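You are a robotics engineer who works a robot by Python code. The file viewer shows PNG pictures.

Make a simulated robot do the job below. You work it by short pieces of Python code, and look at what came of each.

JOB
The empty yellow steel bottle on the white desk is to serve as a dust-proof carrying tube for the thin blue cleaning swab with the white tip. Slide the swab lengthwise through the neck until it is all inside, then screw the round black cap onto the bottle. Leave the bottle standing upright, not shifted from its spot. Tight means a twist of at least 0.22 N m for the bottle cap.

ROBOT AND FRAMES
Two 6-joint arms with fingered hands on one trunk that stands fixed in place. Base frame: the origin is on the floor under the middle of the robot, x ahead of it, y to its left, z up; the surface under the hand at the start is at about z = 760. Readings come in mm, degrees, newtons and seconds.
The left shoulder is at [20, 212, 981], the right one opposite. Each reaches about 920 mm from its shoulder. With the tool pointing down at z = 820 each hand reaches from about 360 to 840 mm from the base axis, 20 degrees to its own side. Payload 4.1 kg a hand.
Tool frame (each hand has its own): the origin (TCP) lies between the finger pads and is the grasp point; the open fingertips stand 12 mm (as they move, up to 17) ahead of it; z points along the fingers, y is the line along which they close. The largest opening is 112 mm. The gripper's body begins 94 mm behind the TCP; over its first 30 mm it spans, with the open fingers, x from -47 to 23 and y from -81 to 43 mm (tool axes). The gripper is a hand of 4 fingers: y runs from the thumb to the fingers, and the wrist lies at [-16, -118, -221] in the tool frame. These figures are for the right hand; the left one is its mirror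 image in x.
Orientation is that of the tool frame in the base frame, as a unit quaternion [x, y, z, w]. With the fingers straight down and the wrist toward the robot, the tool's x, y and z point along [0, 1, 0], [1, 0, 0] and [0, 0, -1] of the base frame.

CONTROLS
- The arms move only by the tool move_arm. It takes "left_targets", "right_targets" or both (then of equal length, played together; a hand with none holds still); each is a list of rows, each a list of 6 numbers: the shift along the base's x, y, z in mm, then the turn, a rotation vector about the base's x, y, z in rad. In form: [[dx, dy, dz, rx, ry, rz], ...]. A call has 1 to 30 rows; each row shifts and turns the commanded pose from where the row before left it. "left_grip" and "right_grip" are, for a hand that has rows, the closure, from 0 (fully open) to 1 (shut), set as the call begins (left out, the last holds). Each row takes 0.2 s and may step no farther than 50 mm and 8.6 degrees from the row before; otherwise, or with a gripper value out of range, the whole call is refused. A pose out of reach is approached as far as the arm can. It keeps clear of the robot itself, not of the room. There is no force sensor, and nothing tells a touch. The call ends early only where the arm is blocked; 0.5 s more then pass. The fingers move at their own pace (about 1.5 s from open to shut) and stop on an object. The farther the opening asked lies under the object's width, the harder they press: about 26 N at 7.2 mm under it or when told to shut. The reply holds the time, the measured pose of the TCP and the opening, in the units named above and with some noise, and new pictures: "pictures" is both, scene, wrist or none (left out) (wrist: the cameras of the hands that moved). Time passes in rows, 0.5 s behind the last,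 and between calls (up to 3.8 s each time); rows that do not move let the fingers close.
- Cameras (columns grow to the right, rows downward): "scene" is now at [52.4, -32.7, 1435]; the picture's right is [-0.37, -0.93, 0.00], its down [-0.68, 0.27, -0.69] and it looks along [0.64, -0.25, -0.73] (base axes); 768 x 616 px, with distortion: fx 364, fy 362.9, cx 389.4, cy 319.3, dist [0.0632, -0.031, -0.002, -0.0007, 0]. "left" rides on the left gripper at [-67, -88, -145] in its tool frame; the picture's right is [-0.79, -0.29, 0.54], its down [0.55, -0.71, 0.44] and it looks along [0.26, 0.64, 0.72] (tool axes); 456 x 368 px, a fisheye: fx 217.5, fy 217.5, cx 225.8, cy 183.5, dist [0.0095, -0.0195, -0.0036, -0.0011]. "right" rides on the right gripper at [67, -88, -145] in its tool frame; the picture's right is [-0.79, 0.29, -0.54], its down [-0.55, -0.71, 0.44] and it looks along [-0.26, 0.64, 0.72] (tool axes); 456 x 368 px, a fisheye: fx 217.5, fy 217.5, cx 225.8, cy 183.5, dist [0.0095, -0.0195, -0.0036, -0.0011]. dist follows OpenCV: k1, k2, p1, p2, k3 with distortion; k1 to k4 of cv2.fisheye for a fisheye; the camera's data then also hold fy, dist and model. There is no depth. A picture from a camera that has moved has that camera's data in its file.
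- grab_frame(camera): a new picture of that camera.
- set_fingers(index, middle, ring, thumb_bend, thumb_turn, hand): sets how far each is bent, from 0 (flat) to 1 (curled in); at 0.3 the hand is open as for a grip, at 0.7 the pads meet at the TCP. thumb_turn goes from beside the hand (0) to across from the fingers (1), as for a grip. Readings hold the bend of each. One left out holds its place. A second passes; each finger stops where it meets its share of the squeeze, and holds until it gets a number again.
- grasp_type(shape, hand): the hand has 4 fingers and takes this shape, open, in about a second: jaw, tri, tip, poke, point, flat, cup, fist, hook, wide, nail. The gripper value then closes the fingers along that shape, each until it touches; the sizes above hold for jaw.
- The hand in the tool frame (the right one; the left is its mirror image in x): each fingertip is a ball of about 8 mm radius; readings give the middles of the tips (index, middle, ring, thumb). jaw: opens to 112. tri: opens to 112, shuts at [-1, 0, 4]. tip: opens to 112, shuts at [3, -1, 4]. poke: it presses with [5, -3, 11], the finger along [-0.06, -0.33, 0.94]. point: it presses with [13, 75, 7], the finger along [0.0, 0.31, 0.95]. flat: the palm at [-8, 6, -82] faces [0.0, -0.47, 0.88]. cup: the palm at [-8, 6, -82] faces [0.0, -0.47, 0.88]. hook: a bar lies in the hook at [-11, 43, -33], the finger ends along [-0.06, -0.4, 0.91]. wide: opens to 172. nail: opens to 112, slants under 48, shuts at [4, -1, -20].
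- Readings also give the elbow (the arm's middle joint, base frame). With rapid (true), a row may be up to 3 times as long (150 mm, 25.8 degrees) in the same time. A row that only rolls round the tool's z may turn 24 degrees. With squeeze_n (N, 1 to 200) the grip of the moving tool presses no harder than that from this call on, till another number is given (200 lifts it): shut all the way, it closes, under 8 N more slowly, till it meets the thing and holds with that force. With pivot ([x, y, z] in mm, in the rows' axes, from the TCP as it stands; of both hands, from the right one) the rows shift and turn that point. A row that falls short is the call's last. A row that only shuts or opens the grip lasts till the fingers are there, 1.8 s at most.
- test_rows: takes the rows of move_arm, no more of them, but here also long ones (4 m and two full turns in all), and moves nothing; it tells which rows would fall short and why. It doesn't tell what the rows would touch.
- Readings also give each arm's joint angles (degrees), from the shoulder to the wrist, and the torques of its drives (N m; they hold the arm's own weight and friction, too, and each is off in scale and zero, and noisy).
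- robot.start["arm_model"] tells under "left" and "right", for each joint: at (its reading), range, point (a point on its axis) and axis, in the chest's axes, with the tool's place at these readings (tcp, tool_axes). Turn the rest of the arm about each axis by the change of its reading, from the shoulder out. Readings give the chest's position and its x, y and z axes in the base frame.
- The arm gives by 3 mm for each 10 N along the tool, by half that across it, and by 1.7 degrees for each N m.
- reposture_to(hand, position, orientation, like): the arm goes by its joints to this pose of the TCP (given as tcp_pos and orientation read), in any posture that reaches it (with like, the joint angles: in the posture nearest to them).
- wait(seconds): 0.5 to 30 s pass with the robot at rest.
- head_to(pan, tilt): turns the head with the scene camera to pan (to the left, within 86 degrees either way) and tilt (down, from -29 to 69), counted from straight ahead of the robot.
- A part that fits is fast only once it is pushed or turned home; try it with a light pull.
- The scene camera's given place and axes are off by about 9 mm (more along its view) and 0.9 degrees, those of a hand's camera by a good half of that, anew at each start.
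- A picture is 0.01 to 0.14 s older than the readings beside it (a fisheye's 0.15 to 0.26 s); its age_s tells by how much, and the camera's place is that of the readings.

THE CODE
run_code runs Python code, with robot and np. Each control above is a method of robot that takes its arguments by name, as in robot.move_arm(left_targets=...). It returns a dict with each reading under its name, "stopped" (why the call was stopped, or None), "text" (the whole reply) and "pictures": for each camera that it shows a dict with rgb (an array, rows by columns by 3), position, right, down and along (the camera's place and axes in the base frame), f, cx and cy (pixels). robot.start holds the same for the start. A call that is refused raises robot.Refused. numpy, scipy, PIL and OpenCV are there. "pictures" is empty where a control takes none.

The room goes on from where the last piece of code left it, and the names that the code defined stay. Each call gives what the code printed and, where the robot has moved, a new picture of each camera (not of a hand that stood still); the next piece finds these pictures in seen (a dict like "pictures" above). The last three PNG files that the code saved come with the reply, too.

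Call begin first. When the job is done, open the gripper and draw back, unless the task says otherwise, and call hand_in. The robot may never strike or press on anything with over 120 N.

Request:
begin()

```text
The code runs in /workdir/runs/start0.
time: 0.0
left_tcp_pos: [319.9, -16.0, 1273.3]
left_orientation: [0.849, 0.528, 0.0, 0.0]
left_grip_width: 111.8
left_shape: jaw
left_bend: [0.3, 0.3, 0.3, 0.3, 0.97]
left_fingertips: [[-11.5, 63.4, 4.2], [10.7, 64.0, 3.4], [34.2, 63.5, 0.5], [0.5, -64.1, 1.9]]
left_joint angles: [-66.4, 9.9, 0.0, 80.3, -30.9, 78.5, 37.4]
left_joint torques: [-3.5, -6.13, -0.13, -6.49, -1.18, -0.98, 0.04]
left_elbow: [62.2, 250.8, 1350.5]
right_tcp_pos: [334.9, -380.4, 1223.3]
right_orientation: [0.85, 0.528, 0.0, 0.0]
right_grip_width: 111.3
right_shape: jaw
right_bend: [0.3, 0.3, 0.3, 0.3, 0.97]
right_fingertips: [[11.7, 63.3, 2.6], [-11.4, 64.2, 3.3], [-34.1, 63.0, -0.1], [-0.4, -63.4, 1.0]]
right_joint angles: [-22.5, -16.3, 0.0, 99.6, -45.1, 77.4, 45.1]
right_joint torques: [-2.13, 0.49, -0.74, -6.36, -1.63, -0.96, 0.0]
right_elbow: [-45.2, -362.6, 1317.7]
chest position: [0.7, -0.1, 980.4]
chest axes: [[1.0, 0.0, 0.0], [0.0, 1.0, 0.0], [0.0, 0.0, 1.0]]
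head pan, tilt: [-21.6, 46.7]
at 0 s; pictures: scene, right, left
```

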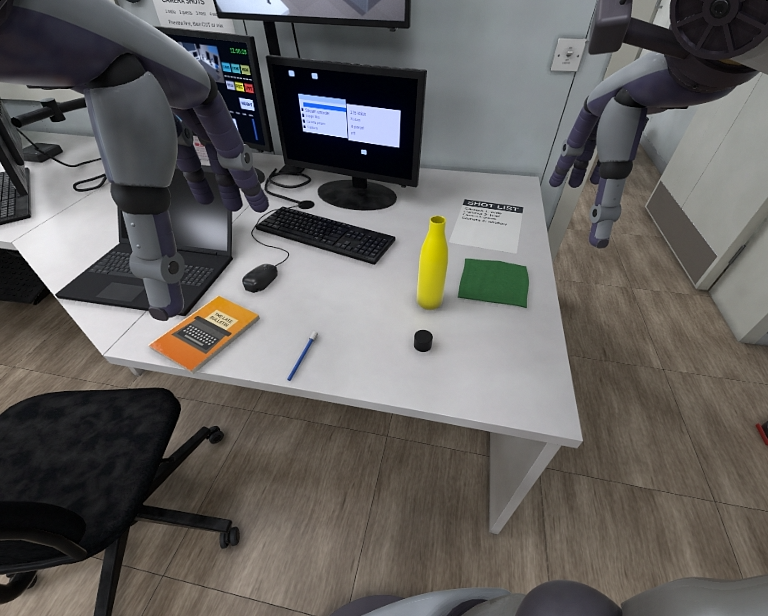

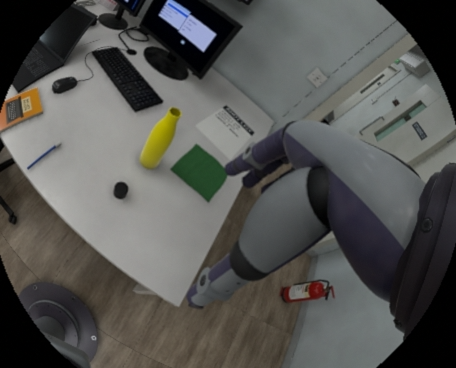

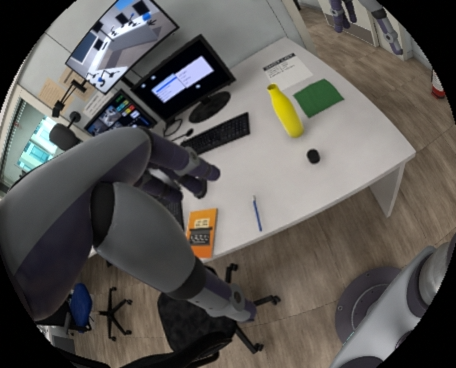

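```python
import cv2, json
from PIL import Image
print(robot.start.keys())
print(robot.start["arm_model"])
for k,p in robot.start["pictures"].items():
    print(k,{a:(b if a!='rgb' else b.shape) for a,b in p.items()})
def crop(p,x0,y0,x1,y1,s,name):
    im=Image.fromarray(p['rgb']).crop((x0,y0,x1,y1)).resize((int((x1-x0)*s),int((y1-y0)*s)),Image.BICUBIC)
    im.save(name)
S0=robot.start["pictures"]
crop(S0['scene'],260,190,500,400,4,'a.png')
print([m for m in dir(robot) if not m.startswith('_')])
```

```text
dict_keys(['stopped', 'text', 'time', 'left_tcp_pos', 'left_orientation', 'left_grip_width', 'left_shape', 'left_bend', 'left_fingertips', 'left_joint angles', 'left_joint torques', 'left_elbow', 'right_tcp_pos', 'right_orientation', 'right_grip_width', 'right_shape', 'right_bend', 'right_fingertips', 'right_joint angles', 'right_joint torques', 'right_elbow', 'chest position', 'chest axes', 'head pan, tilt', 'pictures', 'arm_model'])
{'left': {'at': [-66.36, 9.91, 0.0, 80.33, -30.89, 78.54, 37.37], 'range': [[-129.0, 129.0], [-84.0, 118.0], [0.0, 0.0], [2.0, 147.0], [-164.0, 164.0], [-115.0, 115.0], [-172.0, 172.0]], 'point': [[20.0, 156.6, -151.4], [20.0, 211.9, 0.0], [27.7, 233.1, 109.4], [60.0, 249.6, 369.9], [96.1, 184.5, 432.0], [221.9, 51.0, 514.0], [259.7, 32.3, 458.1]], 'axis': [[0.0, 0.3429, 0.9394], [0.9161, 0.3767, -0.1375], [0.0, 0.0, 0.0], [0.9161, 0.3767, -0.1375], [-0.401, 0.862, -0.3102], [0.787, 0.4974, 0.3649], [-0.5392, 0.2671, 0.7987]], 'slides': [False, False, False, False, False, False, False], 'tcp': [320.5, -16.2, 292.7], 'tool_axes': [[0.4435, 0.8963, -0.0004], [0.8963, -0.4435, -0.0001], [-0.0003, -0.0003, -1.0]]}, 'right': {'at': [-22.54, -16.35, 0.0, 99.61, -45.1, 77.42, 45.1], 'range': [[-129.0, 129.0], [-84.0, 118.0], [0.0, 0.0], [2.0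, 147.0], [-164.0, 164.0], [-115.0, 115.0], [-172.0, 172.0]], 'point': [[20.0, -156.6, -151.4], [20.0, -211.9, 0.0], [-9.0, -260.0, 96.5], [-44.6, -363.1, 335.9], [33.9, -348.5, 390.9], [221.2, -343.1, 463.5], [258.9, -361.8, 407.6]], 'axis': [[0.0, 0.3429, -0.9394], [-0.3834, 0.8676, 0.3167], [0.0, 0.0, 0.0], [-0.3834, 0.8676, 0.3167], [0.9172, 0.3174, 0.2408], [-0.1939, 0.8836, -0.4263], [0.5395, -0.267, -0.7986]], 'slides': [False, False, False, False, False, False, False], 'tcp': [334.5, -380.8, 242.2], 'tool_axes': [[0.4436, 0.8962, 0.0001], [0.8962, -0.4436, 0.0001], [0.0001, 0.0, -1.0]]}}
scene {'position': array([  52.4,  -32.7, 1435. ]), 'right': array([-0.3683, -0.9297,  0.    ]), 'down': array([-0.6767,  0.2681, -0.6857]), 'along': array([ 0.6375, -0.2526, -0.7279]), 'f': 364.0, 'cx': 389.4, 'cy': 319.3, 'fy': 362.9, 'dist': array([ 0.0632, -0.031 , -0.002 , -0.0007,  0.    ]), 'model': 'radial', 'age_s': 0.03, 'rgb': (616, 768, 3)}
right {'position': array([ 284.6, -282.6, 1367.5]), 'right': array([-0.0948, -0.8365,  0.5397]), 'down': array([-0.8821, -0.1807, -0.4351]), 'along': array([ 0.4615, -0.5173, -0.7207]), 'f': 217.5, 'cx': 225.8, 'cy': 183.5, 'fy': 217.5, 'dist': array([ 0.0095, -0.0195, -0.0036, -0.0011]), 'model': 'fisheye', 'age_s': 0.246, 'rgb': (368, 456, 3)}
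left {'position': array([ 212.9,  -35.3, 1418.9]), 'right': array([-0.6095, -0.5825, -0.538 ]), 'down': array([-0.3921,  0.8111, -0.4341]), 'along': array([ 0.6891, -0.0537, -0.7227]), 'f': 217.5, 'cx': 225.8, 'cy': 183.5, 'fy': 217.5, 'dist': array([ 0.0095, -0.0195, -0.0036, -0.0011]), 'model': 'fisheye', 'age_s': 0.168, 'rgb': (368, 456, 3)}
['Refused', 'start']
at 0 s; pictures: a.png
```

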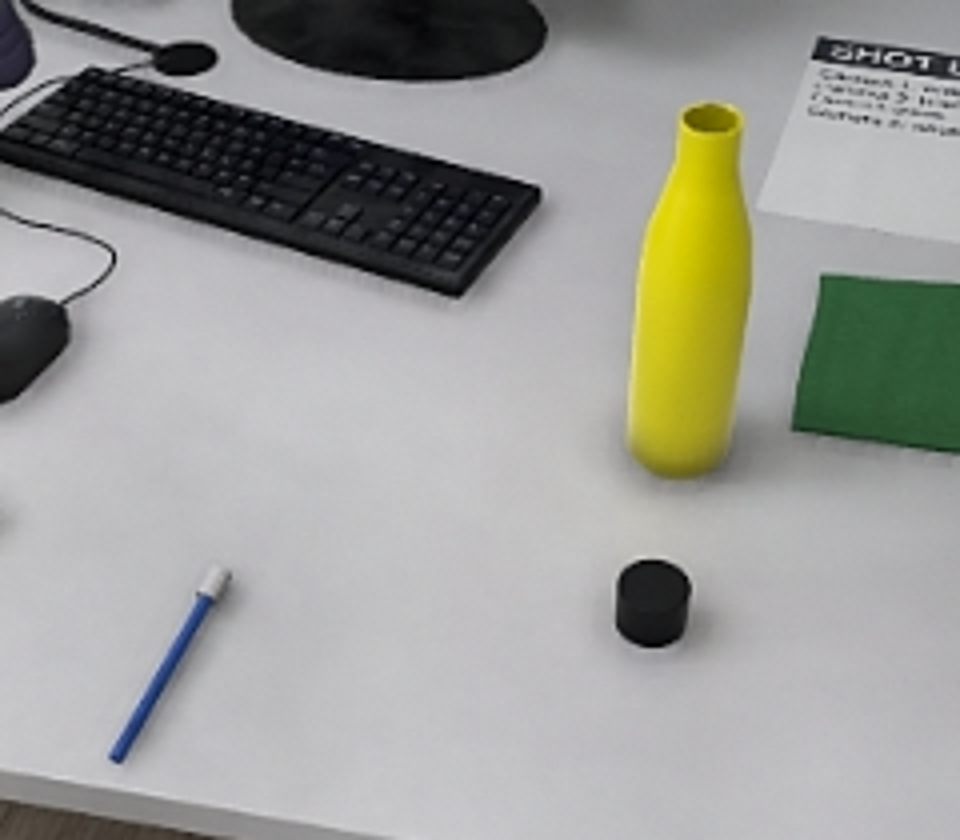

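```python
from scipy.spatial.transform import Rotation as Rot
np.set_printoptions(precision=3,suppress=True,linewidth=150)
def Kmat(p): return np.array([[p['f'],0,p['cx']],[0,p.get('fy',p['f']),p['cy']],[0,0,1.]])
def camR(p):
    M=np.array([p['right'],p['down'],p['along']]).T
    U,_,Vt=np.linalg.svd(M); return U@Vt
def ray(p,u,v):
    pt=np.array([[[u,v]]],float)
    if p['model']=='fisheye': n=cv2.fisheye.undistortPoints(pt,Kmat(p),np.array(p['dist'],float))
    else: n=cv2.undistortPoints(pt,Kmat(p),np.array(p['dist'],float))
    d=camR(p)@np.array([n[0,0,0],n[0,0,1],1]); return np.array(p['position'],float),d/np.linalg.norm(d)
def proj(p,X):
    X=np.atleast_2d(np.array(X,float)); c=(X-p['position'])@camR(p)
    if p['model']=='fisheye':
        r=np.hypot(c[:,0],c[:,1]); th=np.arctan2(r,c[:,2]); k=p['dist']
        td=th*(1+k[0]*th**2+k[1]*th**4+k[2]*th**6+k[3]*th**8)
        s=td/np.maximum(r,1e-9)
        return np.c_[p['f']*c[:,0]*s+p['cx'],p['fy']*c[:,1]*s+p['cy']]
    uv,_=cv2.projectPoints(c.reshape(-1,1,3),np.zeros(3),np.zeros(3),Kmat(p),np.array(p['dist'],float))
    return uv.reshape(-1,2)
def onz(p,u,v,z):
    o,d=ray(p,u,v); return o+d*(z-o[2])/d[2]
def tri(obs):
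    A=np.zeros((3,3));b=np.zeros(3);R=[]
    for p,u,v in obs:
        o,d=ray(p,u,v);M=np.eye(3)-np.outer(d,d);A+=M;b+=M@o;R.append((M,o))
    X=np.linalg.solve(A,b); return X,[round(float(np.linalg.norm(M@(X-o))),1) for M,o in R]
sc,r,l=S0['scene'],S0['right'],S0['left']
print('cap',tri([(sc,423.2,337),(r,121,189),(l,313.5,155)]))
print('mouth',tri([(sc,437.7,219.6),(r,175,112),(l,271.5,87)]))
print('swab tip',tri([(sc,314.3,335),(r,59,145),(l,254.5,197)]))
print('swab end',tri([(sc,289,380),(r,28,168),(l,261,231)]))
for n,u,v in [('tip',315.5,332),('end',289,380),('capbot',423,344),('bot',430,298),('corner',582,441),('corner',104,356)]:
    print(n,onz(sc,u,v,760))
crop(r,0,70,260,260,4,'a.png');crop(l,180,50,400,260,4,'b.png')
```

```text
cap (array([ 574.944, -336.59 ,  748.502]), [10.4, 6.4, 10.5])
mouth (array([ 708.218, -416.788,  986.597]), [10.3, 3.6, 8.4])
swab tip (array([704.777, -90.923, 721.25 ]), [12.5, 2.9, 12.8])
swab end (array([604.557,   0.177, 703.028]), [10.4, 5.3, 11.1])
tip [670.402 -82.067 760.   ]
end [554.055   4.919 760.   ]
capbot [ 538.203 -311.672  760.   ]
bot [ 676.761 -397.71   760.   ]
corner [ 209.633 -490.807  760.   ]
corner [773.942 377.111 760.   ]
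at 0 s; pictures: a.png, b.png
```

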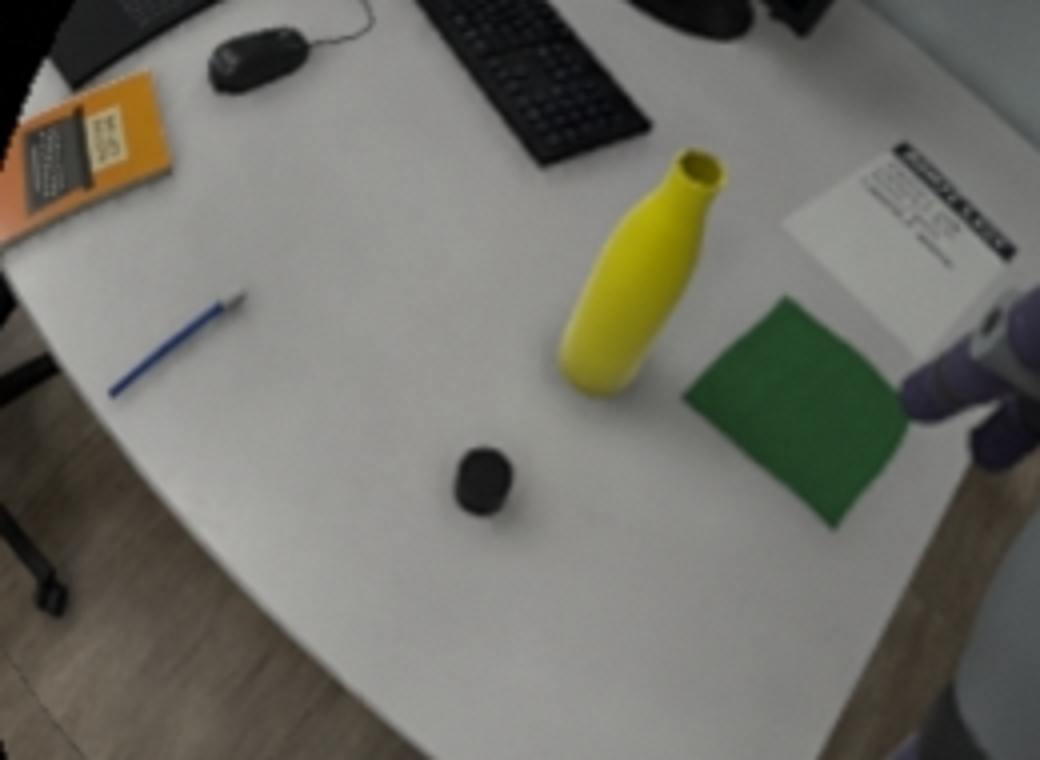

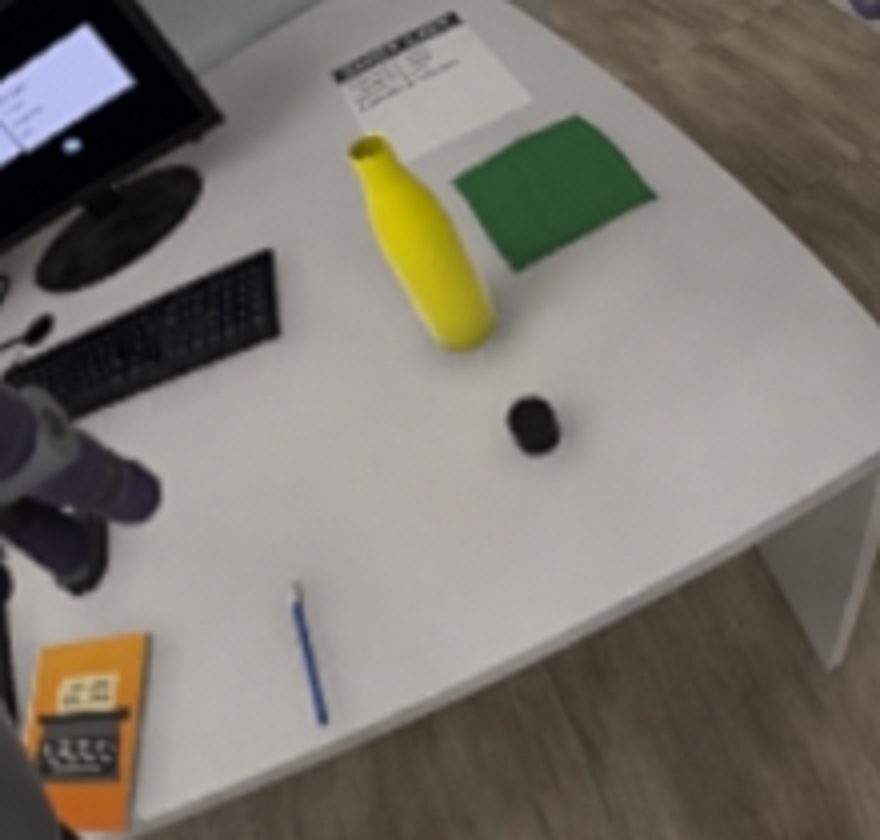

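```python
from scipy.optimize import least_squares
AM=robot.start['arm_model']; CH=np.array([0,0,981.])
def fk(hand,q,pts=False):
    m=AM[hand]; R=np.eye(3); t=np.zeros(3); P=[]
    for i in range(7):
        a=np.array(m['axis'][i]); p=np.array(m['point'][i]); P.append(R@p+t+CH)
        if np.linalg.norm(a)<.5: continue
        Ri=Rot.from_rotvec(a/np.linalg.norm(a)*np.radians(q[i]-m['at'][i])).as_matrix()
        t=R@(p-Ri@p)+t; R=R@Ri
    U,_,Vt=np.linalg.svd(np.array(m['tool_axes']).T)
    pos=R@np.array(m['tcp'])+t+CH; Rt=R@(U@Vt)
    return (pos,Rt,np.array(P)) if pts else (pos,Rt)
IDX=[0,1,3,4,5,6]
def ik(hand,pos,Rt,q0=None):
    m=AM[hand]; q0=np.array(m['at'] if q0 is None else q0,float); rg=np.array(m['range'])[IDX]
    def full(x): q=np.zeros(7); q[IDX]=x; return q
    def res(x):
        p,R=fk(hand,full(x)); return np.r_[p-pos,300*Rot.from_matrix(R@Rt.T).as_rotvec()]
    s=least_squares(res,np.clip(q0[IDX],rg[:,0]+.1,rg[:,1]-.1),bounds=(rg[:,0],rg[:,1]),max_nfev=60)
    return full(s.x),float(np.linalg.norm(s.fun))
def Rdown(yaw):  # tool y (thumb->fingers) at azimuth yaw
    a=np.radians(yaw); y=np.array([np.cos(a),np.sin(a),0]); z=np.array([0,0,-1.]); return np.array([np.cross(y,z),y,z]).T
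def Rside(az,xup=1,pitch=0):  # tool z at azimuth az, pitched down
    a=np.radians(az); b=np.radians(pitch); z=np.array([np.cos(a)*np.cos(b),np.sin(a)*np.cos(b),-np.sin(b)])
    x=xup*np.array([np.cos(a)*np.sin(b),np.sin(a)*np.sin(b),np.cos(b)]); return np.array([x,np.cross(z,x),z]).T
B=np.array([680,-400,0.])
for xup in(-1,1):
  for az in range(-90,10,10):
    q,e=ik('left',B+[0,0,880],Rside(az,xup)); print('L',xup,az,q.round(),round(e,1))
for yaw in range(-120,130,20):
    q,e=ik('right',B+[0,0,1010],Rdown(yaw)); print('R',yaw,q.round(),round(e,1))
```

```text
L -1 -90 [-36. 107.   0.  18. -40. -23. 110.] 10.9
L -1 -80 [-41. 107.   0.  13.  -2. -17.  77.] 3.5
L -1 -70 [-43. 107.   0.   5.  45. -16.  31.] 3.3
L -1 -60 [-45. 108.   0.   2.  64. -25.  13.] 9.4
L -1 -50 [-48. 109.   0.   2.  71. -37.   8.] 23.9
L -1 -40 [-50. 109.   0.   2.  74. -46.   5.] 44.5
L -1 -30 [-52. 109.   0.   2.  77. -55.   4.] 69.3
L -1 -20 [-54. 109.   0.   2.  78. -63.   3.] 97.1
L -1 -10 [-54. 114.   0.   2. -95.  70. 172.] 155.0
L -1 0 [-55. 114.   0.   2. -96.  76. 172.] 182.1
L 1 -90 [ -23.   99.    0.   25. -106.  -76.  -26.] 157.2
L 1 -80 [ -24.   99.    0.   25. -102.  -70.  -27.] 125.0
L 1 -70 [-25. 100.   0.  25. -98. -64. -28.] 94.0
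L 1 -60 [-26. 101.   0.  25. -93. -57. -30.] 64.5
L 1 -50 [-29. 101.   0.  25. -87. -50. -33.] 37.5
L 1 -40 [-32. 103.   0.  24. -78. -42. -39.] 14.0
L 1 -30 [-36.  99.   0.  33. -56. -34. -58.] 0.0
L 1 -20 [-42.  97.   0.  37. -27. -29. -81.] 0.0
L 1 -10 [ -39.  111.    0.    2. -164.    6.   59.] 42.2
L 1 0 [ -39.  110.    0.    8. -164.   16.   59.] 6.2
R -120 [ -5.  64.   0.  23. -56. 106. 115.] 65.3
R -100 [ -5.  63.   0.  23. -58.  99.  98.] 34.0
R -80 [ -5.  62.   0.  23. -57.  90.  80.] 4.9
R -60 [ -3.  46.   0.  55. -57.  69.  76.] 0.0
R -40 [ -1.  40.   0.  65. -53.  54.  60.] 0.0
R -20 [  2.  37.   0.  64. -39.  45.  32.] 0.0
R 0 [  5.  40.   0.  53. -17.  49.  -5.] 0.0
R 20 [  8.  49.   0.  27.   0.  69. -34.] 0.0
R 40 [ 11.  56.   0.  11.  10.  85. -54.] 23.8
R 60 [ 12.  56.   0.  10.  15.  92. -71.] 54.6
R 80 [ 11.  57.   0.   9.  17. 100. -88.] 85.7
R 100 [  10.   57.    0.   10.   15.  108. -104.] 114.2
R 120 [   7.   58.    0.   11.    8.  115. -122.] 136.6
at 0 s; pictures: none, as the robot has not moved
```

```python
ST=dict(robot.start)
def upd(r):
    for k,v in r.items():
        if k not in('pictures',): ST[k]=v
    if r.get('stopped'): print('STOPPED',r['stopped'])
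    return r
def meas(h): return np.array(ST[h+'_tcp_pos'],float),Rot.from_quat(ST[h+'_orientation']).as_matrix()
CMD={h:meas(h) for h in('left','right')}
def mkrows(p0,R0,p1,R1,step=40,astep=7,n=None):
    dp=np.array(p1,float)-p0; rv=Rot.from_matrix(R1@R0.T).as_rotvec()
    if n is None: n=int(max(1,np.ceil(np.linalg.norm(dp)/step),np.ceil(np.degrees(np.linalg.norm(rv))/astep)))
    return [list(map(float,np.r_[dp/n,rv/n]))]*n
def go(h,p,R=None,step=40,astep=7,grip=None,pictures=None,verbose=True,**kw):
    p0,R0=CMD[h]; R=R0 if R is None else R; p=np.array(p,float)
    rows=mkrows(p0,R0,p,R,step,astep)
    for i in range(0,len(rows),30):
        a={h+'_targets':rows[i:i+30]}; a.update(kw)
        if grip is not None: a[h+'_grip']=grip
        if pictures and i+30>=len(rows): a['pictures']=pictures
        r=upd(robot.move_arm(**a))
        if r['stopped']:
            print(r['text']); CMD[h]=meas(h); return r
    CMD[h]=(p,R); pm,Rm=meas(h)
    if verbose: print(h,'at',pm,'err',(pm-p).round(1),'ang',np.degrees(Rot.from_matrix(Rm@R.T).as_rotvec()).round(2),'w',ST[h+'_grip_width'],'q',ST[h+'_joint angles'])
    return r
def test(h,p,R,frm=None):
    p0,R0=CMD[h] if frm is None else frm
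    r=robot.test_rows(**{h+'_targets':mkrows(p0,R0,p,R,n=10)}); print(r['text']); return r
VIEWS=[]
def snap(cam):
    r=robot.grab_frame(camera=cam); p=r['pictures'][cam]; p['cam']=cam; VIEWS.append(p); return p
for k in('scene','right','left'):
    S0[k]['cam']=k; VIEWS.append(S0[k])
test('right',[480,-400,1100],Rdown(0))
r=go('right',[480,-400,1100],Rdown(0)); print(r['text'])
r=robot.grab_frame(camera='right'); print(r.keys(), r['text'])
snap('right')
```

```text
every row is in reach
right fingertips at the last pose, as now bent (base frame): [[542.0, -389.0, 1096.0], [543.0, -412.0, 1096.0], [543.0, -435.0, 1100.0], [415.0, -401.0, 1098.0]]
right at [ 484.7 -399.4 1101.7] err [4.7 0.6 1.7] ang [0.08 0.4  0.08] w 111.5 q [2.5, 4.2, 0.0, 92.6, -20.0, 46.0, -0.2]
time: 1.5
left_tcp_pos: [319.9, -16.0, 1273.3]
left_orientation: [0.849, 0.528, 0.0, 0.0]
left_grip_width: 111.8
left_shape: jaw
left_bend: [0.3, 0.3, 0.3, 0.3, 0.97]
left_fingertips: [[-11.5, 63.4, 4.2], [10.7, 64.0, 3.4], [34.2, 63.5, 0.5], [0.5, -64.1, 1.9]]
left_joint angles: [-66.4, 9.9, 0.0, 80.4, -30.9, 78.5, 37.4]
left_joint torques: [-3.28, -5.43, -0.23, -6.66, -1.1, -0.91, 0.02]
left_elbow: [62.2, 250.8, 1350.5]
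right_tcp_pos: [484.7, -399.4, 1101.7]
right_orientation: [0.707, 0.708, -0.002, -0.003]
right_grip_width: 111.5
right_shape: jaw
right_bend: [0.3, 0.3, 0.3, 0.3, 0.97]
right_fingertips: [[11.7, 63.3, 2.6], [-11.4, 64.2, 3.3], [-34.1, 63.0, -0.1], [-0.4, -63.4, 1.0]]
right_joint angles: [2.5, 4.2, 0.0, 92.6, -20.0, 46.0, -0.2]
right_joint torques: [-5.6, -7.09, -0.88, -7.02, -1.08, -1.39, 0.03]
right_elbow: [82.5, -341.7, 1325.4]
right joints allow a turn about the tool's z of: [120.0, -80.0]
chest position: [0.7, -0.1, 980.4]
chest axes: [[1.0, -0.0001, -0.0001], [0.0001, 1.0, 0.0], [0.0001, 0.0, 1.0]]
head pan, tilt: [-21.6, 46.7]
dict_keys(['stopped', 'text', 'taken', 'pictures']) taken
at 2 s; pictures: scene, right
```

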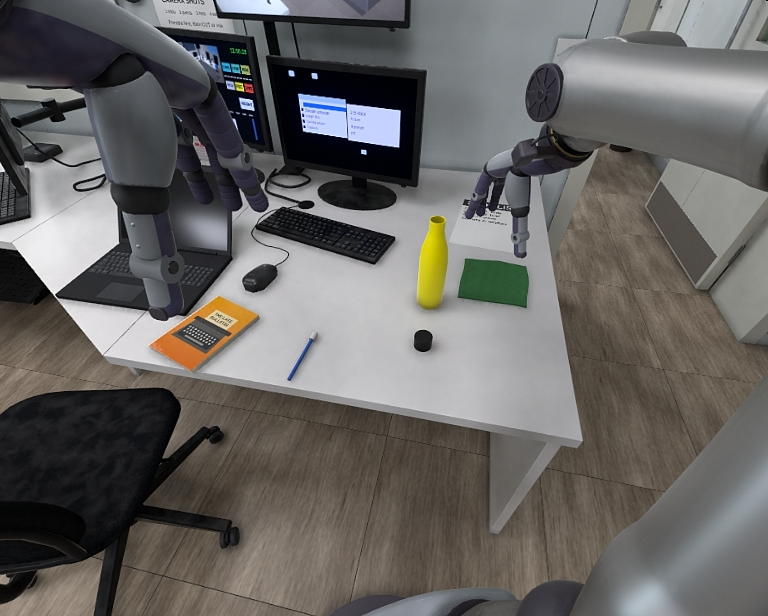

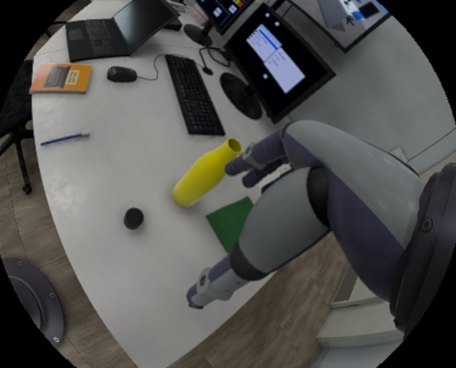

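```python
def wait(s=0.5,h=None):
    r=upd(robot.wait(seconds=s))
    if h:
        pm,Rm=meas(h); p,R=CMD[h]; print(h,'now',pm,'err',(pm-p).round(1),'ang',np.degrees(Rot.from_matrix(Rm@R.T).as_rotvec()).round(2),'w',ST[h+'_grip_width'],'tq',ST[h+'_joint torques'])
    return r
wait(1,'right'); wait(1,'right')
VIEWS.pop()
p=snap('right'); print(p['position'], meas('right')[0]+meas('right')[1]@[67,-88,-145])
ims=[p['rgb']]
for P,yaw in[([600,-500,1100],20),([600,-440,1080],-30),([480,-450,950],10)]:
    if P[2]<1050: go('right',[480,-450,1090],Rdown(yaw))
    go('right',P,Rdown(yaw)); wait(1,'right'); ims.append(snap('right')['rgb'])
Image.fromarray(np.vstack([np.hstack(ims[:2]),np.hstack(ims[2:])])).save('a.png')
```

```text
right now [ 484.4 -399.1 1101.9] err [4.4 0.9 1.9] ang [0.08 0.24 0.  ] w 111.5 tq [-4.96, -6.71, -0.86, -7.32, -1.0, -1.28, -0.01]
right now [ 484.4 -399.1 1101.9] err [4.4 0.9 1.9] ang [0.08 0.24 0.  ] w 111.5 tq [-5.07, -6.86, -0.67, -7.25, -0.98, -1.26, -0.03]
[ 394.8 -332.1 1246.5] [ 397.016 -332.305 1247.367]
right at [ 588.  -487.8 1099.2] err [-12.   12.2  -0.8] ang [ 0.09 -0.07 -2.27] w 111.5 q [15.4, 42.8, 0.0, 13.5, 3.2, 88.2, -38.6]
right now [ 588.  -487.7 1099.5] err [-12.   12.3  -0.5] ang [ 0.09 -0.07 -2.34] w 111.5 tq [-8.5, -13.9, -0.58, -5.93, -0.2, -0.93, 0.02]
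right at [ 585.4 -429.8 1077.3] err [-14.6  10.2  -2.7] ang [-0.3  -0.17 -2.51] w 111.5 q [0.8, 20.4, 0.0, 82.3, -48.5, 49.8, 49.0]
right now [ 585.5 -429.9 1077.2] err [-14.5  10.1  -2.8] ang [-0.2  -0.11 -2.2 ] w 111.5 tq [-7.16, -10.35, -0.72, -7.23, -1.5, -0.86, -0.01]
right at [ 465.8 -439.9 1088.3] err [-14.2  10.1  -1.7] ang [-0.05 -0.41 -2.3 ] w 111.5 q [11.7, 4.7, 0.0, 88.2, -5.4, 48.2, -24.1]
right at [ 467.3 -437.5  948.6] err [-12.7  12.5  -1.4] ang [ 0.01 -0.16 -2.46] w 111.5 q [18.7, 10.5, 0.0, 105.9, 0.7, 24.5, -33.6]
right now [ 467.  -437.9  949.2] err [-13.   12.1  -0.8] ang [ 0.01 -0.16 -2.3 ] w 111.5 tq [-5.43, -9.0, -0.78, -6.73, -0.56, -0.99, 0.0]
at 13 s; pictures: scene, right, a.png
```

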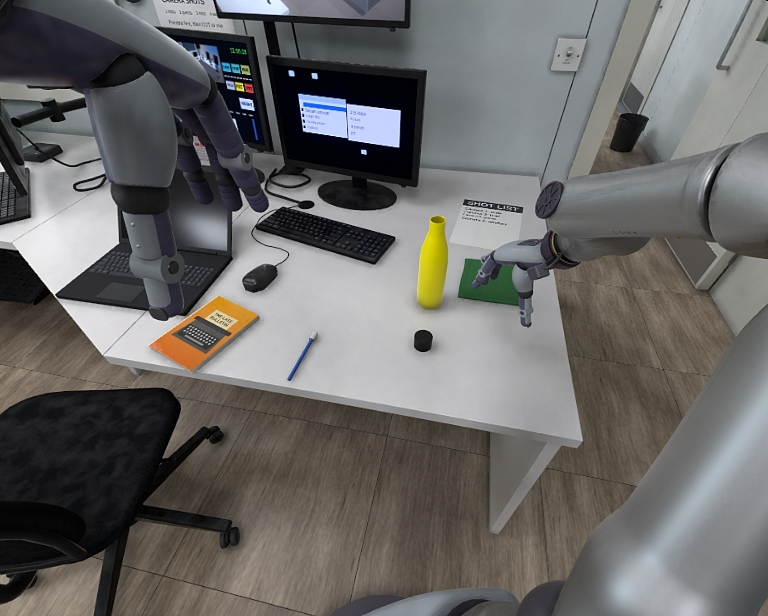

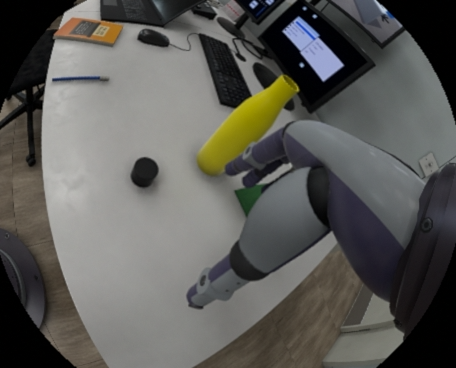

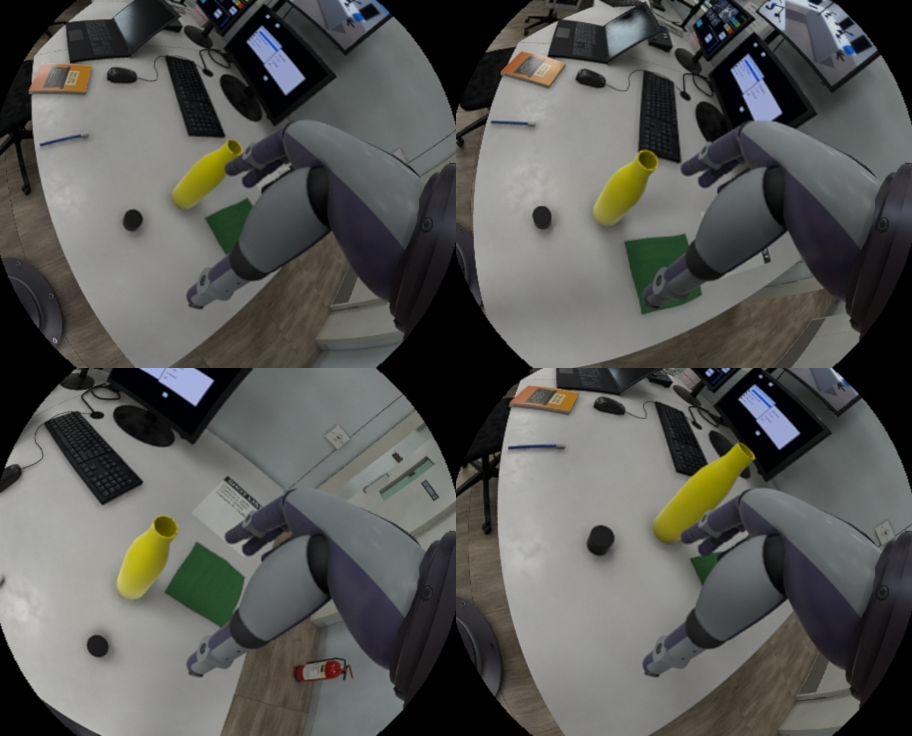

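```python
def sync(h): CMD[h]=meas(h)
def goto(h,p,R=None,fix=True,**kw):
    R=CMD[h][1] if R is None else R
    sync(h); r=go(h,p,R,verbose=not fix,**kw)
    if 'short' in r['text'] or 'reach' in r['text']: print([l for l in r['text'].split('\n') if 'short' in l or 'reach' in l])
    if fix and not r['stopped']:
        pm,Rm=meas(h)
        if np.linalg.norm(pm-p)>1.0 or np.degrees(Rot.from_matrix(Rm@R.T).magnitude())>0.5:
            sync(h); r=go(h,p,R,verbose=False)
        pm,Rm=meas(h); print(h,'at',pm,'err',(pm-p).round(1),'ang',np.degrees(Rot.from_matrix(Rm@R.T).as_rotvec()).round(2),'w',ST[h+'_grip_width'],'q',ST[h+'_joint angles'])
    return r
def mont(ims,name,cols=2):
    ims=list(ims)
    while len(ims)%cols: ims.append(np.zeros_like(ims[0]))
    Image.fromarray(np.vstack([np.hstack(ims[i:i+cols]) for i in range(0,len(ims),cols)])).save(name)
ims=[]
goto('right',[480,-400,900],Rdown(-25)); wait(.5); ims.append(snap('right')['rgb'])
goto('right',[520,-250,900],Rdown(20)); wait(.5); ims.append(snap('right')['rgb'])
goto('right',[560,-120,900],Rdown(40)); wait(.5); ims.append(snap('right')['rgb'])
goto('right',[560,-200,1080],Rdown(0)); wait(.5); ims.append(snap('right')['rgb'])
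goto('right',[650,-300,1080],Rdown(-40)); wait(.5); ims.append(snap('right')['rgb'])
goto('right',[660,-420,1070],Rdown(-10)); wait(.5); ims.append(snap('right')['rgb'])
mont(ims,'a.png',3)
```

```text
right at [ 479.6 -399.5  900.2] err [-0.4  0.5  0.2] ang [ 0.    0.   -0.07] w 111.5 q [20.0, 12.7, 0.0, 130.8, -117.8, 19.6, 110.6]
right at [ 520.6 -251.5  901.2] err [ 0.6 -1.5  1.2] ang [-0.13 -0.19  0.11] w 111.5 q [13.2, 19.8, 0.0, 121.5, -143.2, -4.8, 104.6]
right at [ 560.  -120.2  900.2] err [ 0.  -0.2  0.2] ang [-0.41 -0.06  0.1 ] w 111.5 q [0.7, 31.7, 0.0, 105.0, -161.5, -16.6, 117.6]
['right hand out of reach, approached as far as the arm can: row 1 (row 1: joint 4 at its end (1 is at the shoulder); short by 12.0 mm and 3.0 degrees)']
right at [ 558.2 -131.5  928.1] err [  -1.8   68.5 -151.9] ang [ 1.23 -1.07 34.2 ] w 111.5 q [1.2, 27.9, 0.0, 105.8, -164.1, -16.4, 125.4]
['right hand out of reach, approached as far as the arm can: row 1 (row 1: joint 4 at its end (1 is at the shoulder); short by 11.0 mm and 4.0 degrees)']
right at [ 565.6 -149.3  937.6] err [ -84.4  150.7 -142.4] ang [ 1.42 -3.63 68.07] w 111.5 q [2.4, 26.1, 0.0, 106.7, -163.7, -13.7, 129.2]
['right hand out of reach, approached as far as the arm can: row 1 (row 1: joint 4 at its end (1 is at the shoulder); short by 10.0 mm and 2.0 degrees)']
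right at [ 578.2 -194.8  958.7] err [ -81.8  225.2 -111.3] ang [ 3.27 -4.08 32.5 ] w 111.5 q [6.7, 23.9, 0.0, 103.7, -163.2, -16.7, 130.4]
at 27 s; pictures: scene, right, a.png
```

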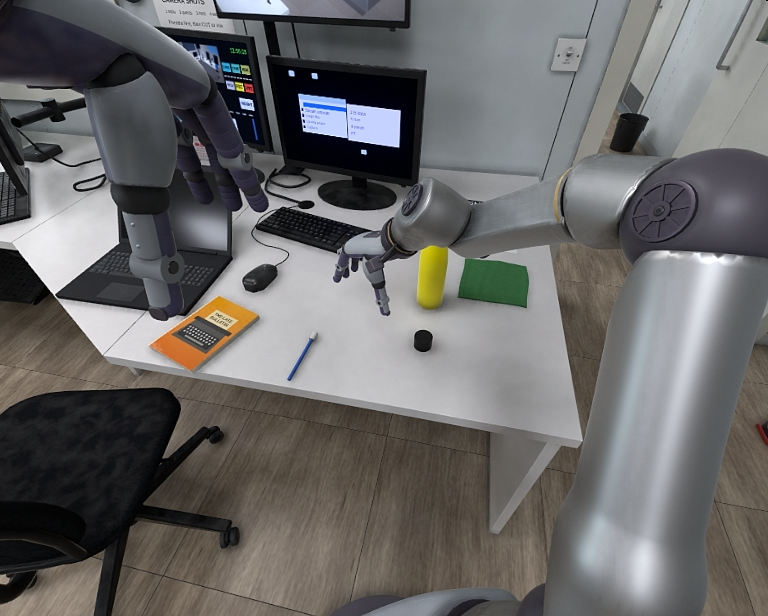

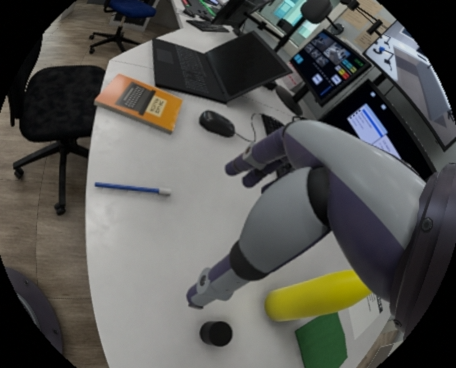

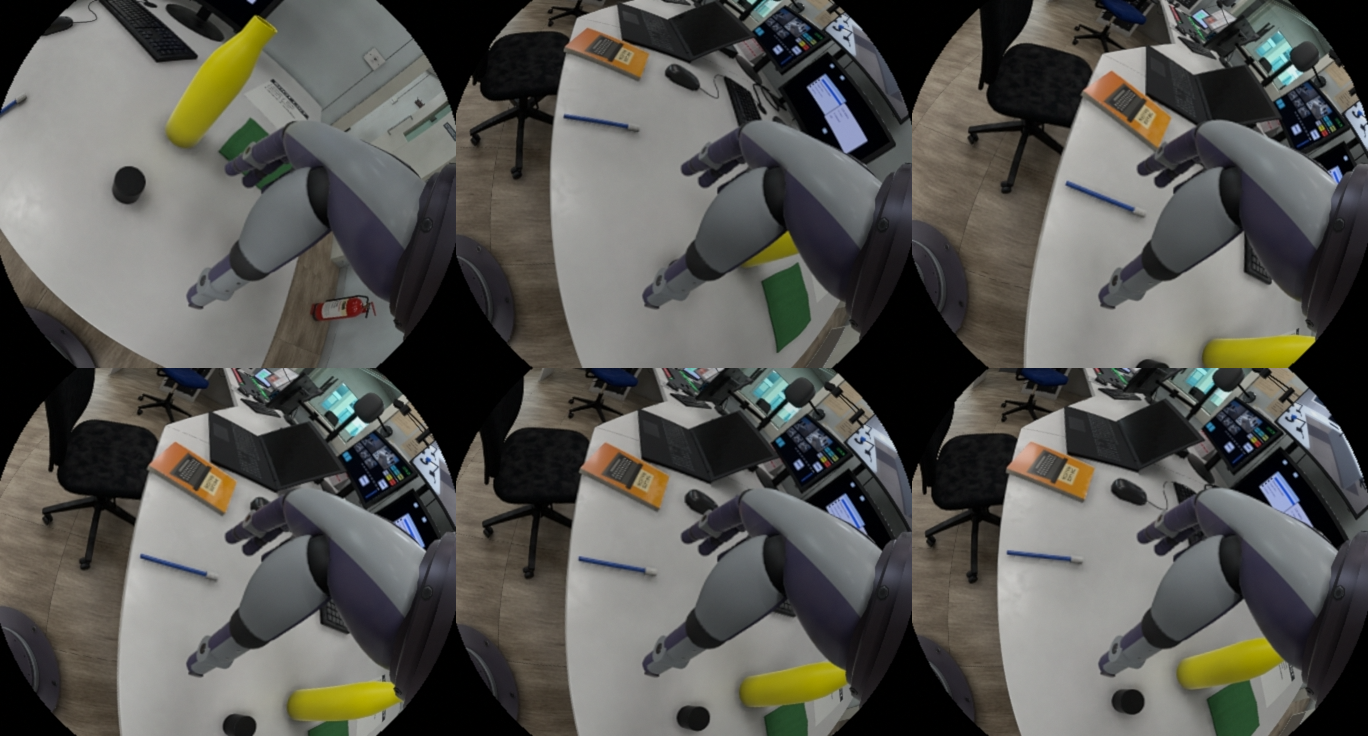

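```python
class Short(Exception): pass
def goto(h,p,R=None,fix=True,tol=1.0,**kw):
    R=CMD[h][1] if R is None else R; p=np.array(p,float)
    sync(h)
    t=robot.test_rows(**{h+'_targets':mkrows(*CMD[h],p,R,n=10)})
    if 'every row is in reach' not in t['text']: raise Short(t['text'])
    r=go(h,p,R,verbose=False,**kw)
    if 'out of reach' in r['text'] or r['stopped']: sync(h); raise Short(r['text'])
    pm,Rm=meas(h)
    if fix and (np.linalg.norm(pm-p)>tol or np.degrees(Rot.from_matrix(Rm@R.T).magnitude())>0.5):
        sync(h); r=go(h,p,R,verbose=False)
    pm,Rm=meas(h); print(h,'at',pm,'err',(pm-p).round(1),'ang',np.degrees(Rot.from_matrix(Rm@R.T).as_rotvec()).round(2),'w',ST[h+'_grip_width'],'q',ST[h+'_joint angles'])
    return r
sync('right')
# static mask of the right camera (hand + border)
rv=[v for v in VIEWS if v['cam']=='right']; print(len(VIEWS),len(rv))
m=np.full((368,456),255,np.uint8)
cv2.fillPoly(m,[np.array([[218,165],[285,115],[340,120],[456,160],[456,368],[385,368],[385,305],[330,245],[250,290],[195,315],[180,295],[232,240],[245,195]])],0)
yy,xx=np.mgrid[:368,:456]; m[np.hypot(xx-226,yy-183)>220]=0
MASK={'right':m,'left':m[:,::-1].copy()}
sift=cv2.SIFT_create(contrastThreshold=0.02)
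def feats(v):
    if 'kp' in v: return
    g=cv2.cvtColor(v['rgb'],cv2.COLOR_RGB2GRAY); s=2
    g=cv2.resize(g,None,fx=s,fy=s,interpolation=cv2.INTER_CUBIC)
    mk=MASK.get(v['cam']); mk=None if mk is None else cv2.resize(mk,None,fx=s,fy=s,interpolation=cv2.INTER_NEAREST)
    kp,de=sift.detectAndCompute(g,mk)
    v['kp']=(np.array([k.pt for k in kp])+.5)/s-.5-0.125; de=np.sqrt(de/de.sum(1,keepdims=True)); v['de']=de.astype(np.float32)
    pt=v['kp'].reshape(-1,1,2)
    n=(cv2.fisheye.undistortPoints(pt,Kmat(v),np.array(v['dist'],float)) if v['model']=='fisheye' else cv2.undistortPoints(pt,Kmat(v),np.array(v['dist'],float))).reshape(-1,2)
    d=np.c_[n,np.ones(len(n))]; v['dc']=d/np.linalg.norm(d,axis=1,keepdims=True)
bf=cv2.BFMatcher()
def pairs(V):
    M=[]
    for v in V: feats(v)
    for i in range(len(V)):
        for j in range(i):
            a,b=V[i],V[j]; base=np.array(a['position'])-b['position']
            if np.linalg.norm(base)<40: continue
            mm=[x for x,y in bf.knnMatch(a['de'],b['de'],k=2) if x.distance<0.72*y.distance]
            if len(mm)<5: continue
            ia=np.array([x.queryIdx for x in mm]); ib=np.array([x.trainIdx for x in mm])
            da=a['dc'][ia]@camR(a).T; db=b['dc'][ib]@camR(b).T
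            n=np.cross(base,db); n/=np.linalg.norm(n,axis=1,keepdims=True)
            ok=np.abs((n*da).sum(1))<0.05
            if ok.sum()>=5: M.append((i,j,a['dc'][ia[ok]],b['dc'][ib[ok]]))
    return M
M=pairs(VIEWS); print([(i,j,len(a)) for i,j,a,b in M])
```

```text
13 11
[(1, 0, 23), (2, 0, 43), (2, 1, 45), (3, 0, 20), (3, 1, 92), (3, 2, 56), (4, 0, 19), (4, 1, 53), (4, 2, 70), (4, 3, 132), (5, 0, 13), (5, 1, 71), (5, 2, 12), (5, 3, 36), (5, 4, 36), (6, 0, 13), (6, 1, 51), (6, 2, 30), (6, 3, 126), (6, 4, 68), (6, 5, 13), (7, 0, 5), (7, 1, 28), (7, 2, 6), (7, 5, 45), (7, 6, 8), (8, 1, 37), (8, 2, 57), (8, 3, 97), (8, 4, 67), (8, 5, 5), (8, 6, 105), (9, 0, 6), (9, 1, 13), (9, 2, 56), (9, 3, 36), (9, 4, 18), (9, 6, 13), (9, 8, 164), (10, 0, 11), (10, 1, 17), (10, 2, 71), (10, 3, 39), (10, 4, 34), (10, 6, 18), (10, 8, 204), (11, 0, 11), (11, 1, 19), (11, 2, 94), (11, 3, 48), (11, 4, 46), (11, 6, 27), (11, 8, 218), (12, 0, 12), (12, 1, 39), (12, 2, 90), (12, 3, 79), (12, 4, 62), (12, 6, 58), (12, 8, 266), (12, 9, 246), (12, 10, 309), (12, 11, 378)]
at 27 s; pictures: none, as the robot has not moved
```

```python
def ikall(h,p,R,n=30):
    rg=np.array(AM[h]['range']); rs=np.random.RandomState(0); out=[]
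    for k in range(n):
        q,e=ik(h,np.array(p,float),R,rg[:,0]+rs.rand(7)*(rg[:,1]-rg[:,0]))
        if e<0.5 and not any(np.abs(q-o).max()<2 for o in out): out.append(q)
    return out
def follow(h,way,q=None,start=None,verbose=True):
    q=np.array(ST[h+'_joint angles'] if q is None else q,float); p0,R0=fk(h,q) if start is None else start; Q=[]
    for p,R in way:
        worst=0
        for row in mkrows(p0,R0,p,R,20,4):
            p0=p0+row[:3]; R0=Rot.from_rotvec(row[3:]).as_matrix()@R0
            q,e=ik(h,p0,R0,q); worst=max(worst,e); Q.append(q)
        if verbose: print(np.round(p),q.round(),'worst',round(worst,1))
    return Q
print(fk('right',ST['right_joint angles'])[0],meas('right')[0])
follow('right',[([500,-250,900],Rdown(10)),([450,-300,920],Rdown(-30)),([450,-330,1090],Rdown(-30)),([500,-330,1090],Rdown(0))])
print()
follow('left',[([420,100,1100],Rdown(-26)),([500,0,1050],Rdown(-30)),([560,-150,1050],Rdown(-50)),([500,-100,950],Rdown(-30)),([520,0,900],Rdown(0))]);
```

```text
[ 578.304 -195.74   958.709] [ 578.1 -194.8  958.5]
[ 500 -250  900] [  11.   17.    0.  129. -138.    5.  109.] worst 6.4
[ 450 -300  920] [   0.    9.    0.  141. -103.   35.  118.] worst 0.0
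[ 450 -330 1090] [-14.  -1.   0. 116. -57.  52.  70.] worst 0.0
[ 500 -330 1090] [ -6.   5.   0. 101. -31.  41.  17.] worst 0.0

[ 420  100 1100] [-37.   3.   0. 114. -32.  41.  25.] worst 0.0
[ 500    0 1050] [-37.  22.   0. 103. -34.  33.  27.] worst 0.0
[ 560 -150 1050] [-42.  48.   0.  59. -11.  50.  -7.] worst 0.0
[ 500 -100  950] [-40.  36.   0. 111. -68.  21.  67.] worst 0.0
[520   0 900] [-31.  35.   0. 121. -95.  33. 112.] worst 0.0
at 27 s; pictures: none, as the robot has not moved
```

```python
follow('right',[([500,-220,900],Rdown(20)),([450,-240,880],Rdown(0)),([450,-300,920],Rdown(-30)),([450,-330,1090],Rdown(-30))])
goto('right',[500,-220,900],Rdown(20),fix=False)
goto('right',[450,-240,880],Rdown(0),fix=False); wait(.5); ims=[snap('right')['rgb']]
goto('right',[450,-300,920],Rdown(-30),fix=False); wait(.5); ims.append(snap('right')['rgb'])
goto('right',[450,-330,1090],Rdown(-30),fix=False)
goto('right',[650,-300,1080],Rdown(-40),fix=False); wait(.5); ims.append(snap('right')['rgb'])
goto('right',[650,-420,1070],Rdown(-20),fix=False); wait(.5); ims.append(snap('right')['rgb'])
goto('right',[400,-500,1120],Rdown(-20),fix=False)
mont(ims,'a.png',2)
```

```text
[ 500 -220  900] [  10.   18.    0.  125. -154.   -2.  118.] worst 1.6
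[ 450 -240  880] [  10.   14.    0.  141. -147.   18.  128.] worst 0.0
[ 450 -300  920] [   0.    9.    0.  141. -103.   35.  118.] worst 0.0
[ 450 -330 1090] [-14.  -1.   0. 116. -57.  52.  70.] worst 0.0
Traceback (most recent call last):
  File "code9", line 3, in <module>
    goto('right',[500,-220,900],Rdown(20),fix=False)
    ~~~~^^^^^^^^^^^^^^^^^^^^^^^^^^^^^^^^^^^^^^^^^^^^
  File "code7", line 9, in goto
    if 'out of reach' in r['text'] or r['stopped']: sync(h); raise Short(r['text'])
                                                             ^^^^^^^^^^^^^^^^^^^^^^
Short: time: 28.2
left_tcp_pos: [319.8, -16.1, 1273.3]
left_orientation: [0.849, 0.528, 0.0, 0.0]
left_grip_width: 111.8
left_shape: jaw
left_bend: [0.3, 0.3, 0.3, 0.3, 0.97]
left_fingertips: [[-11.5, 63.4, 4.2], [10.7, 64.0, 3.4], [34.2, 63.5, 0.5], [0.5, -64.1, 1.9]]
left_joint angles: [-66.4, 9.9, 0.0, 80.3, -30.9, 78.5, 37.4]
left_joint torques: [-3.7, -6.13, -0.11, -6.37, -1.19, -1.02, 0.01]
left_elbow: [60.5, 251.7, 1348.0]
right_tcp_pos: [505.3, -218.1, 902.7]
right_orientation: [0.573, 0.82, 0.001, 0.0]
right_grip_width: 111.5
right_shape: jaw
right_bend: [0.3, 0.3, 0.3, 0.3, 0.97]
right_fingertips: [[11.7, 63.3, 2.6], [-11.4, 64.2, 3.3], [-34.1, 63.0, -0.1], [-0.4, -63.4, 1.0]]
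right_joint angles: [10.2, 19.1, 0.0, 123.1, -157.2, -3.3, 121.1]
right_joint torques: [-5.96, -9.47, -0.71, -5.39, 0.46, 0.85, -0.02]
right_elbow: [173.6, -353.2, 1290.3]
right hand out of reach, approached as far as the arm can: row 3 (row 3: the arm can't take that pose from this posture; short by 6.0 mm and 0.0 degrees)
right joints allow a turn about the tool's z of: [0.0, 0.0]
chest position: [0.7, -0.1, 980.4]
chest axes: [[1.0, 0.0, 0.0], [0.0, 1.0, 0.0], [0.0, 0.0, 1.0]]
head pan, tilt: [-21.6, 46.7]
at 28 s; pictures: scene, right
```

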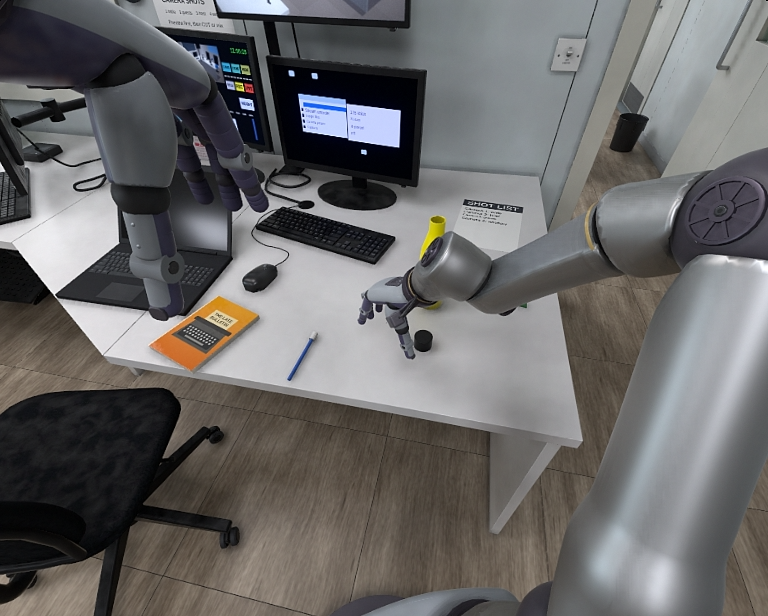

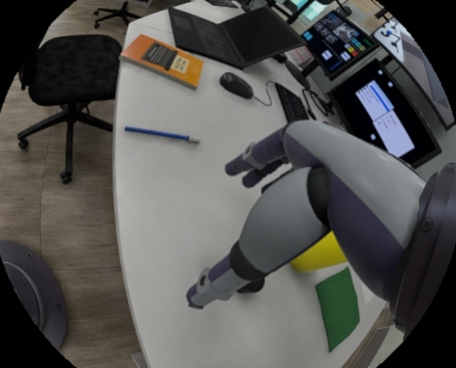

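```python
def jpath(h,q1,n=8):
    q0=np.array(ST[h+'_joint angles'])
    for s in np.linspace(0,1,n):
        p,R,P=fk(h,q0+(np.array(q1)-q0)*s,True); print(p.round(),R[:,2].round(2),'wrist',P[5].round(),'elbow',P[3].round())
def repost(h,p,R,q):
    r=upd(robot.reposture_to(hand=h,position=list(map(float,p)),orientation=list(map(float,Rot.from_matrix(R).as_quat())),like=list(map(float,q))))
    CMD[h]=(np.array(p,float),R); print(h,'at',ST[h+'_tcp_pos'],ST[h+'_joint angles']); return r
q,e=ik('right',np.array([450,-330,1090.]),Rdown(-30),[-14,-1,0,116,-57,52,70]); jpath('right',q)
```

```text
[ 506. -218.  902.] [-0.  0. -1.] wrist [ 400. -274. 1123.] elbow [ 174. -354. 1291.]
[ 548. -234.  956.] [ 0.15 -0.01 -0.99] wrist [ 404. -272. 1158.] elbow [ 158. -346. 1302.]
[ 572. -258. 1006.] [ 0.25 -0.05 -0.97] wrist [ 403. -271. 1192.] elbow [ 141. -340. 1311.]
[ 576. -287. 1048.] [ 0.29 -0.1  -0.95] wrist [ 397. -272. 1223.] elbow [ 123. -335. 1319.]
[ 563. -314. 1077.] [ 0.28 -0.13 -0.95] wrist [ 387. -274. 1252.] elbow [ 104. -332. 1325.]
[ 536. -333. 1092.] [ 0.22 -0.13 -0.97] wrist [ 374. -278. 1276.] elbow [  86. -331. 1330.]
[ 497. -339. 1095.] [ 0.13 -0.09 -0.99] wrist [ 357. -282. 1296.] elbow [  67. -331. 1332.]
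[ 450. -330. 1090.] [ 0. -0. -1.] wrist [ 339. -285. 1311.] elbow [  48. -333. 1334.]
at 28 s; pictures: none, as the robot has not moved
```

```python
repost('right',[450,-330,1090],Rdown(-30),q)
ims=[]
wait(.5); ims.append(snap('right')['rgb'])
goto('right',[650,-300,1090],Rdown(-40),fix=False); wait(.5); ims.append(snap('right')['rgb'])
goto('right',[650,-420,1080],Rdown(-20),fix=False); wait(.5); ims.append(snap('right')['rgb'])
goto('right',[560,-560,1080],Rdown(-20),fix=False); wait(.5); ims.append(snap('right')['rgb'])
goto('right',[380,-520,1120],Rdown(-20),fix=False)
mont(ims,'a.png',2)
```

```text
right at [450.2, -330.1, 1090.5] [-13.9, -1.3, 0.0, 115.9, -56.8, 52.5, 69.1]
right at [ 649.5 -300.5 1090.6] err [-0.5 -0.5  0.6] ang [ 0.1  -0.21 -0.2 ] w 111.5 q [-13.7, 35.0, 0.0, 65.1, -52.8, 66.4, 65.0]
right at [ 651.7 -419.6 1080.1] err [1.7 0.4 0.1] ang [-0.04  0.25  0.21] w 111.5 q [1.0, 33.6, 0.0, 55.7, -33.5, 55.8, 22.7]
right at [ 560.1 -559.7 1077.5] err [ 0.1  0.3 -2.5] ang [0.09 0.07 0.05] w 111.5 q [17.3, 24.8, 0.0, 59.1, -20.4, 53.1, 2.0]
right at [ 377.  -519.6 1120.4] err [-3.   0.4  0.4] ang [ 0.1  -0.35 -0.04] w 111.5 q [18.7, -6.7, 0.0, 96.0, -20.5, 47.1, 2.8]
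at 39 s; pictures: scene, right, a.png
```

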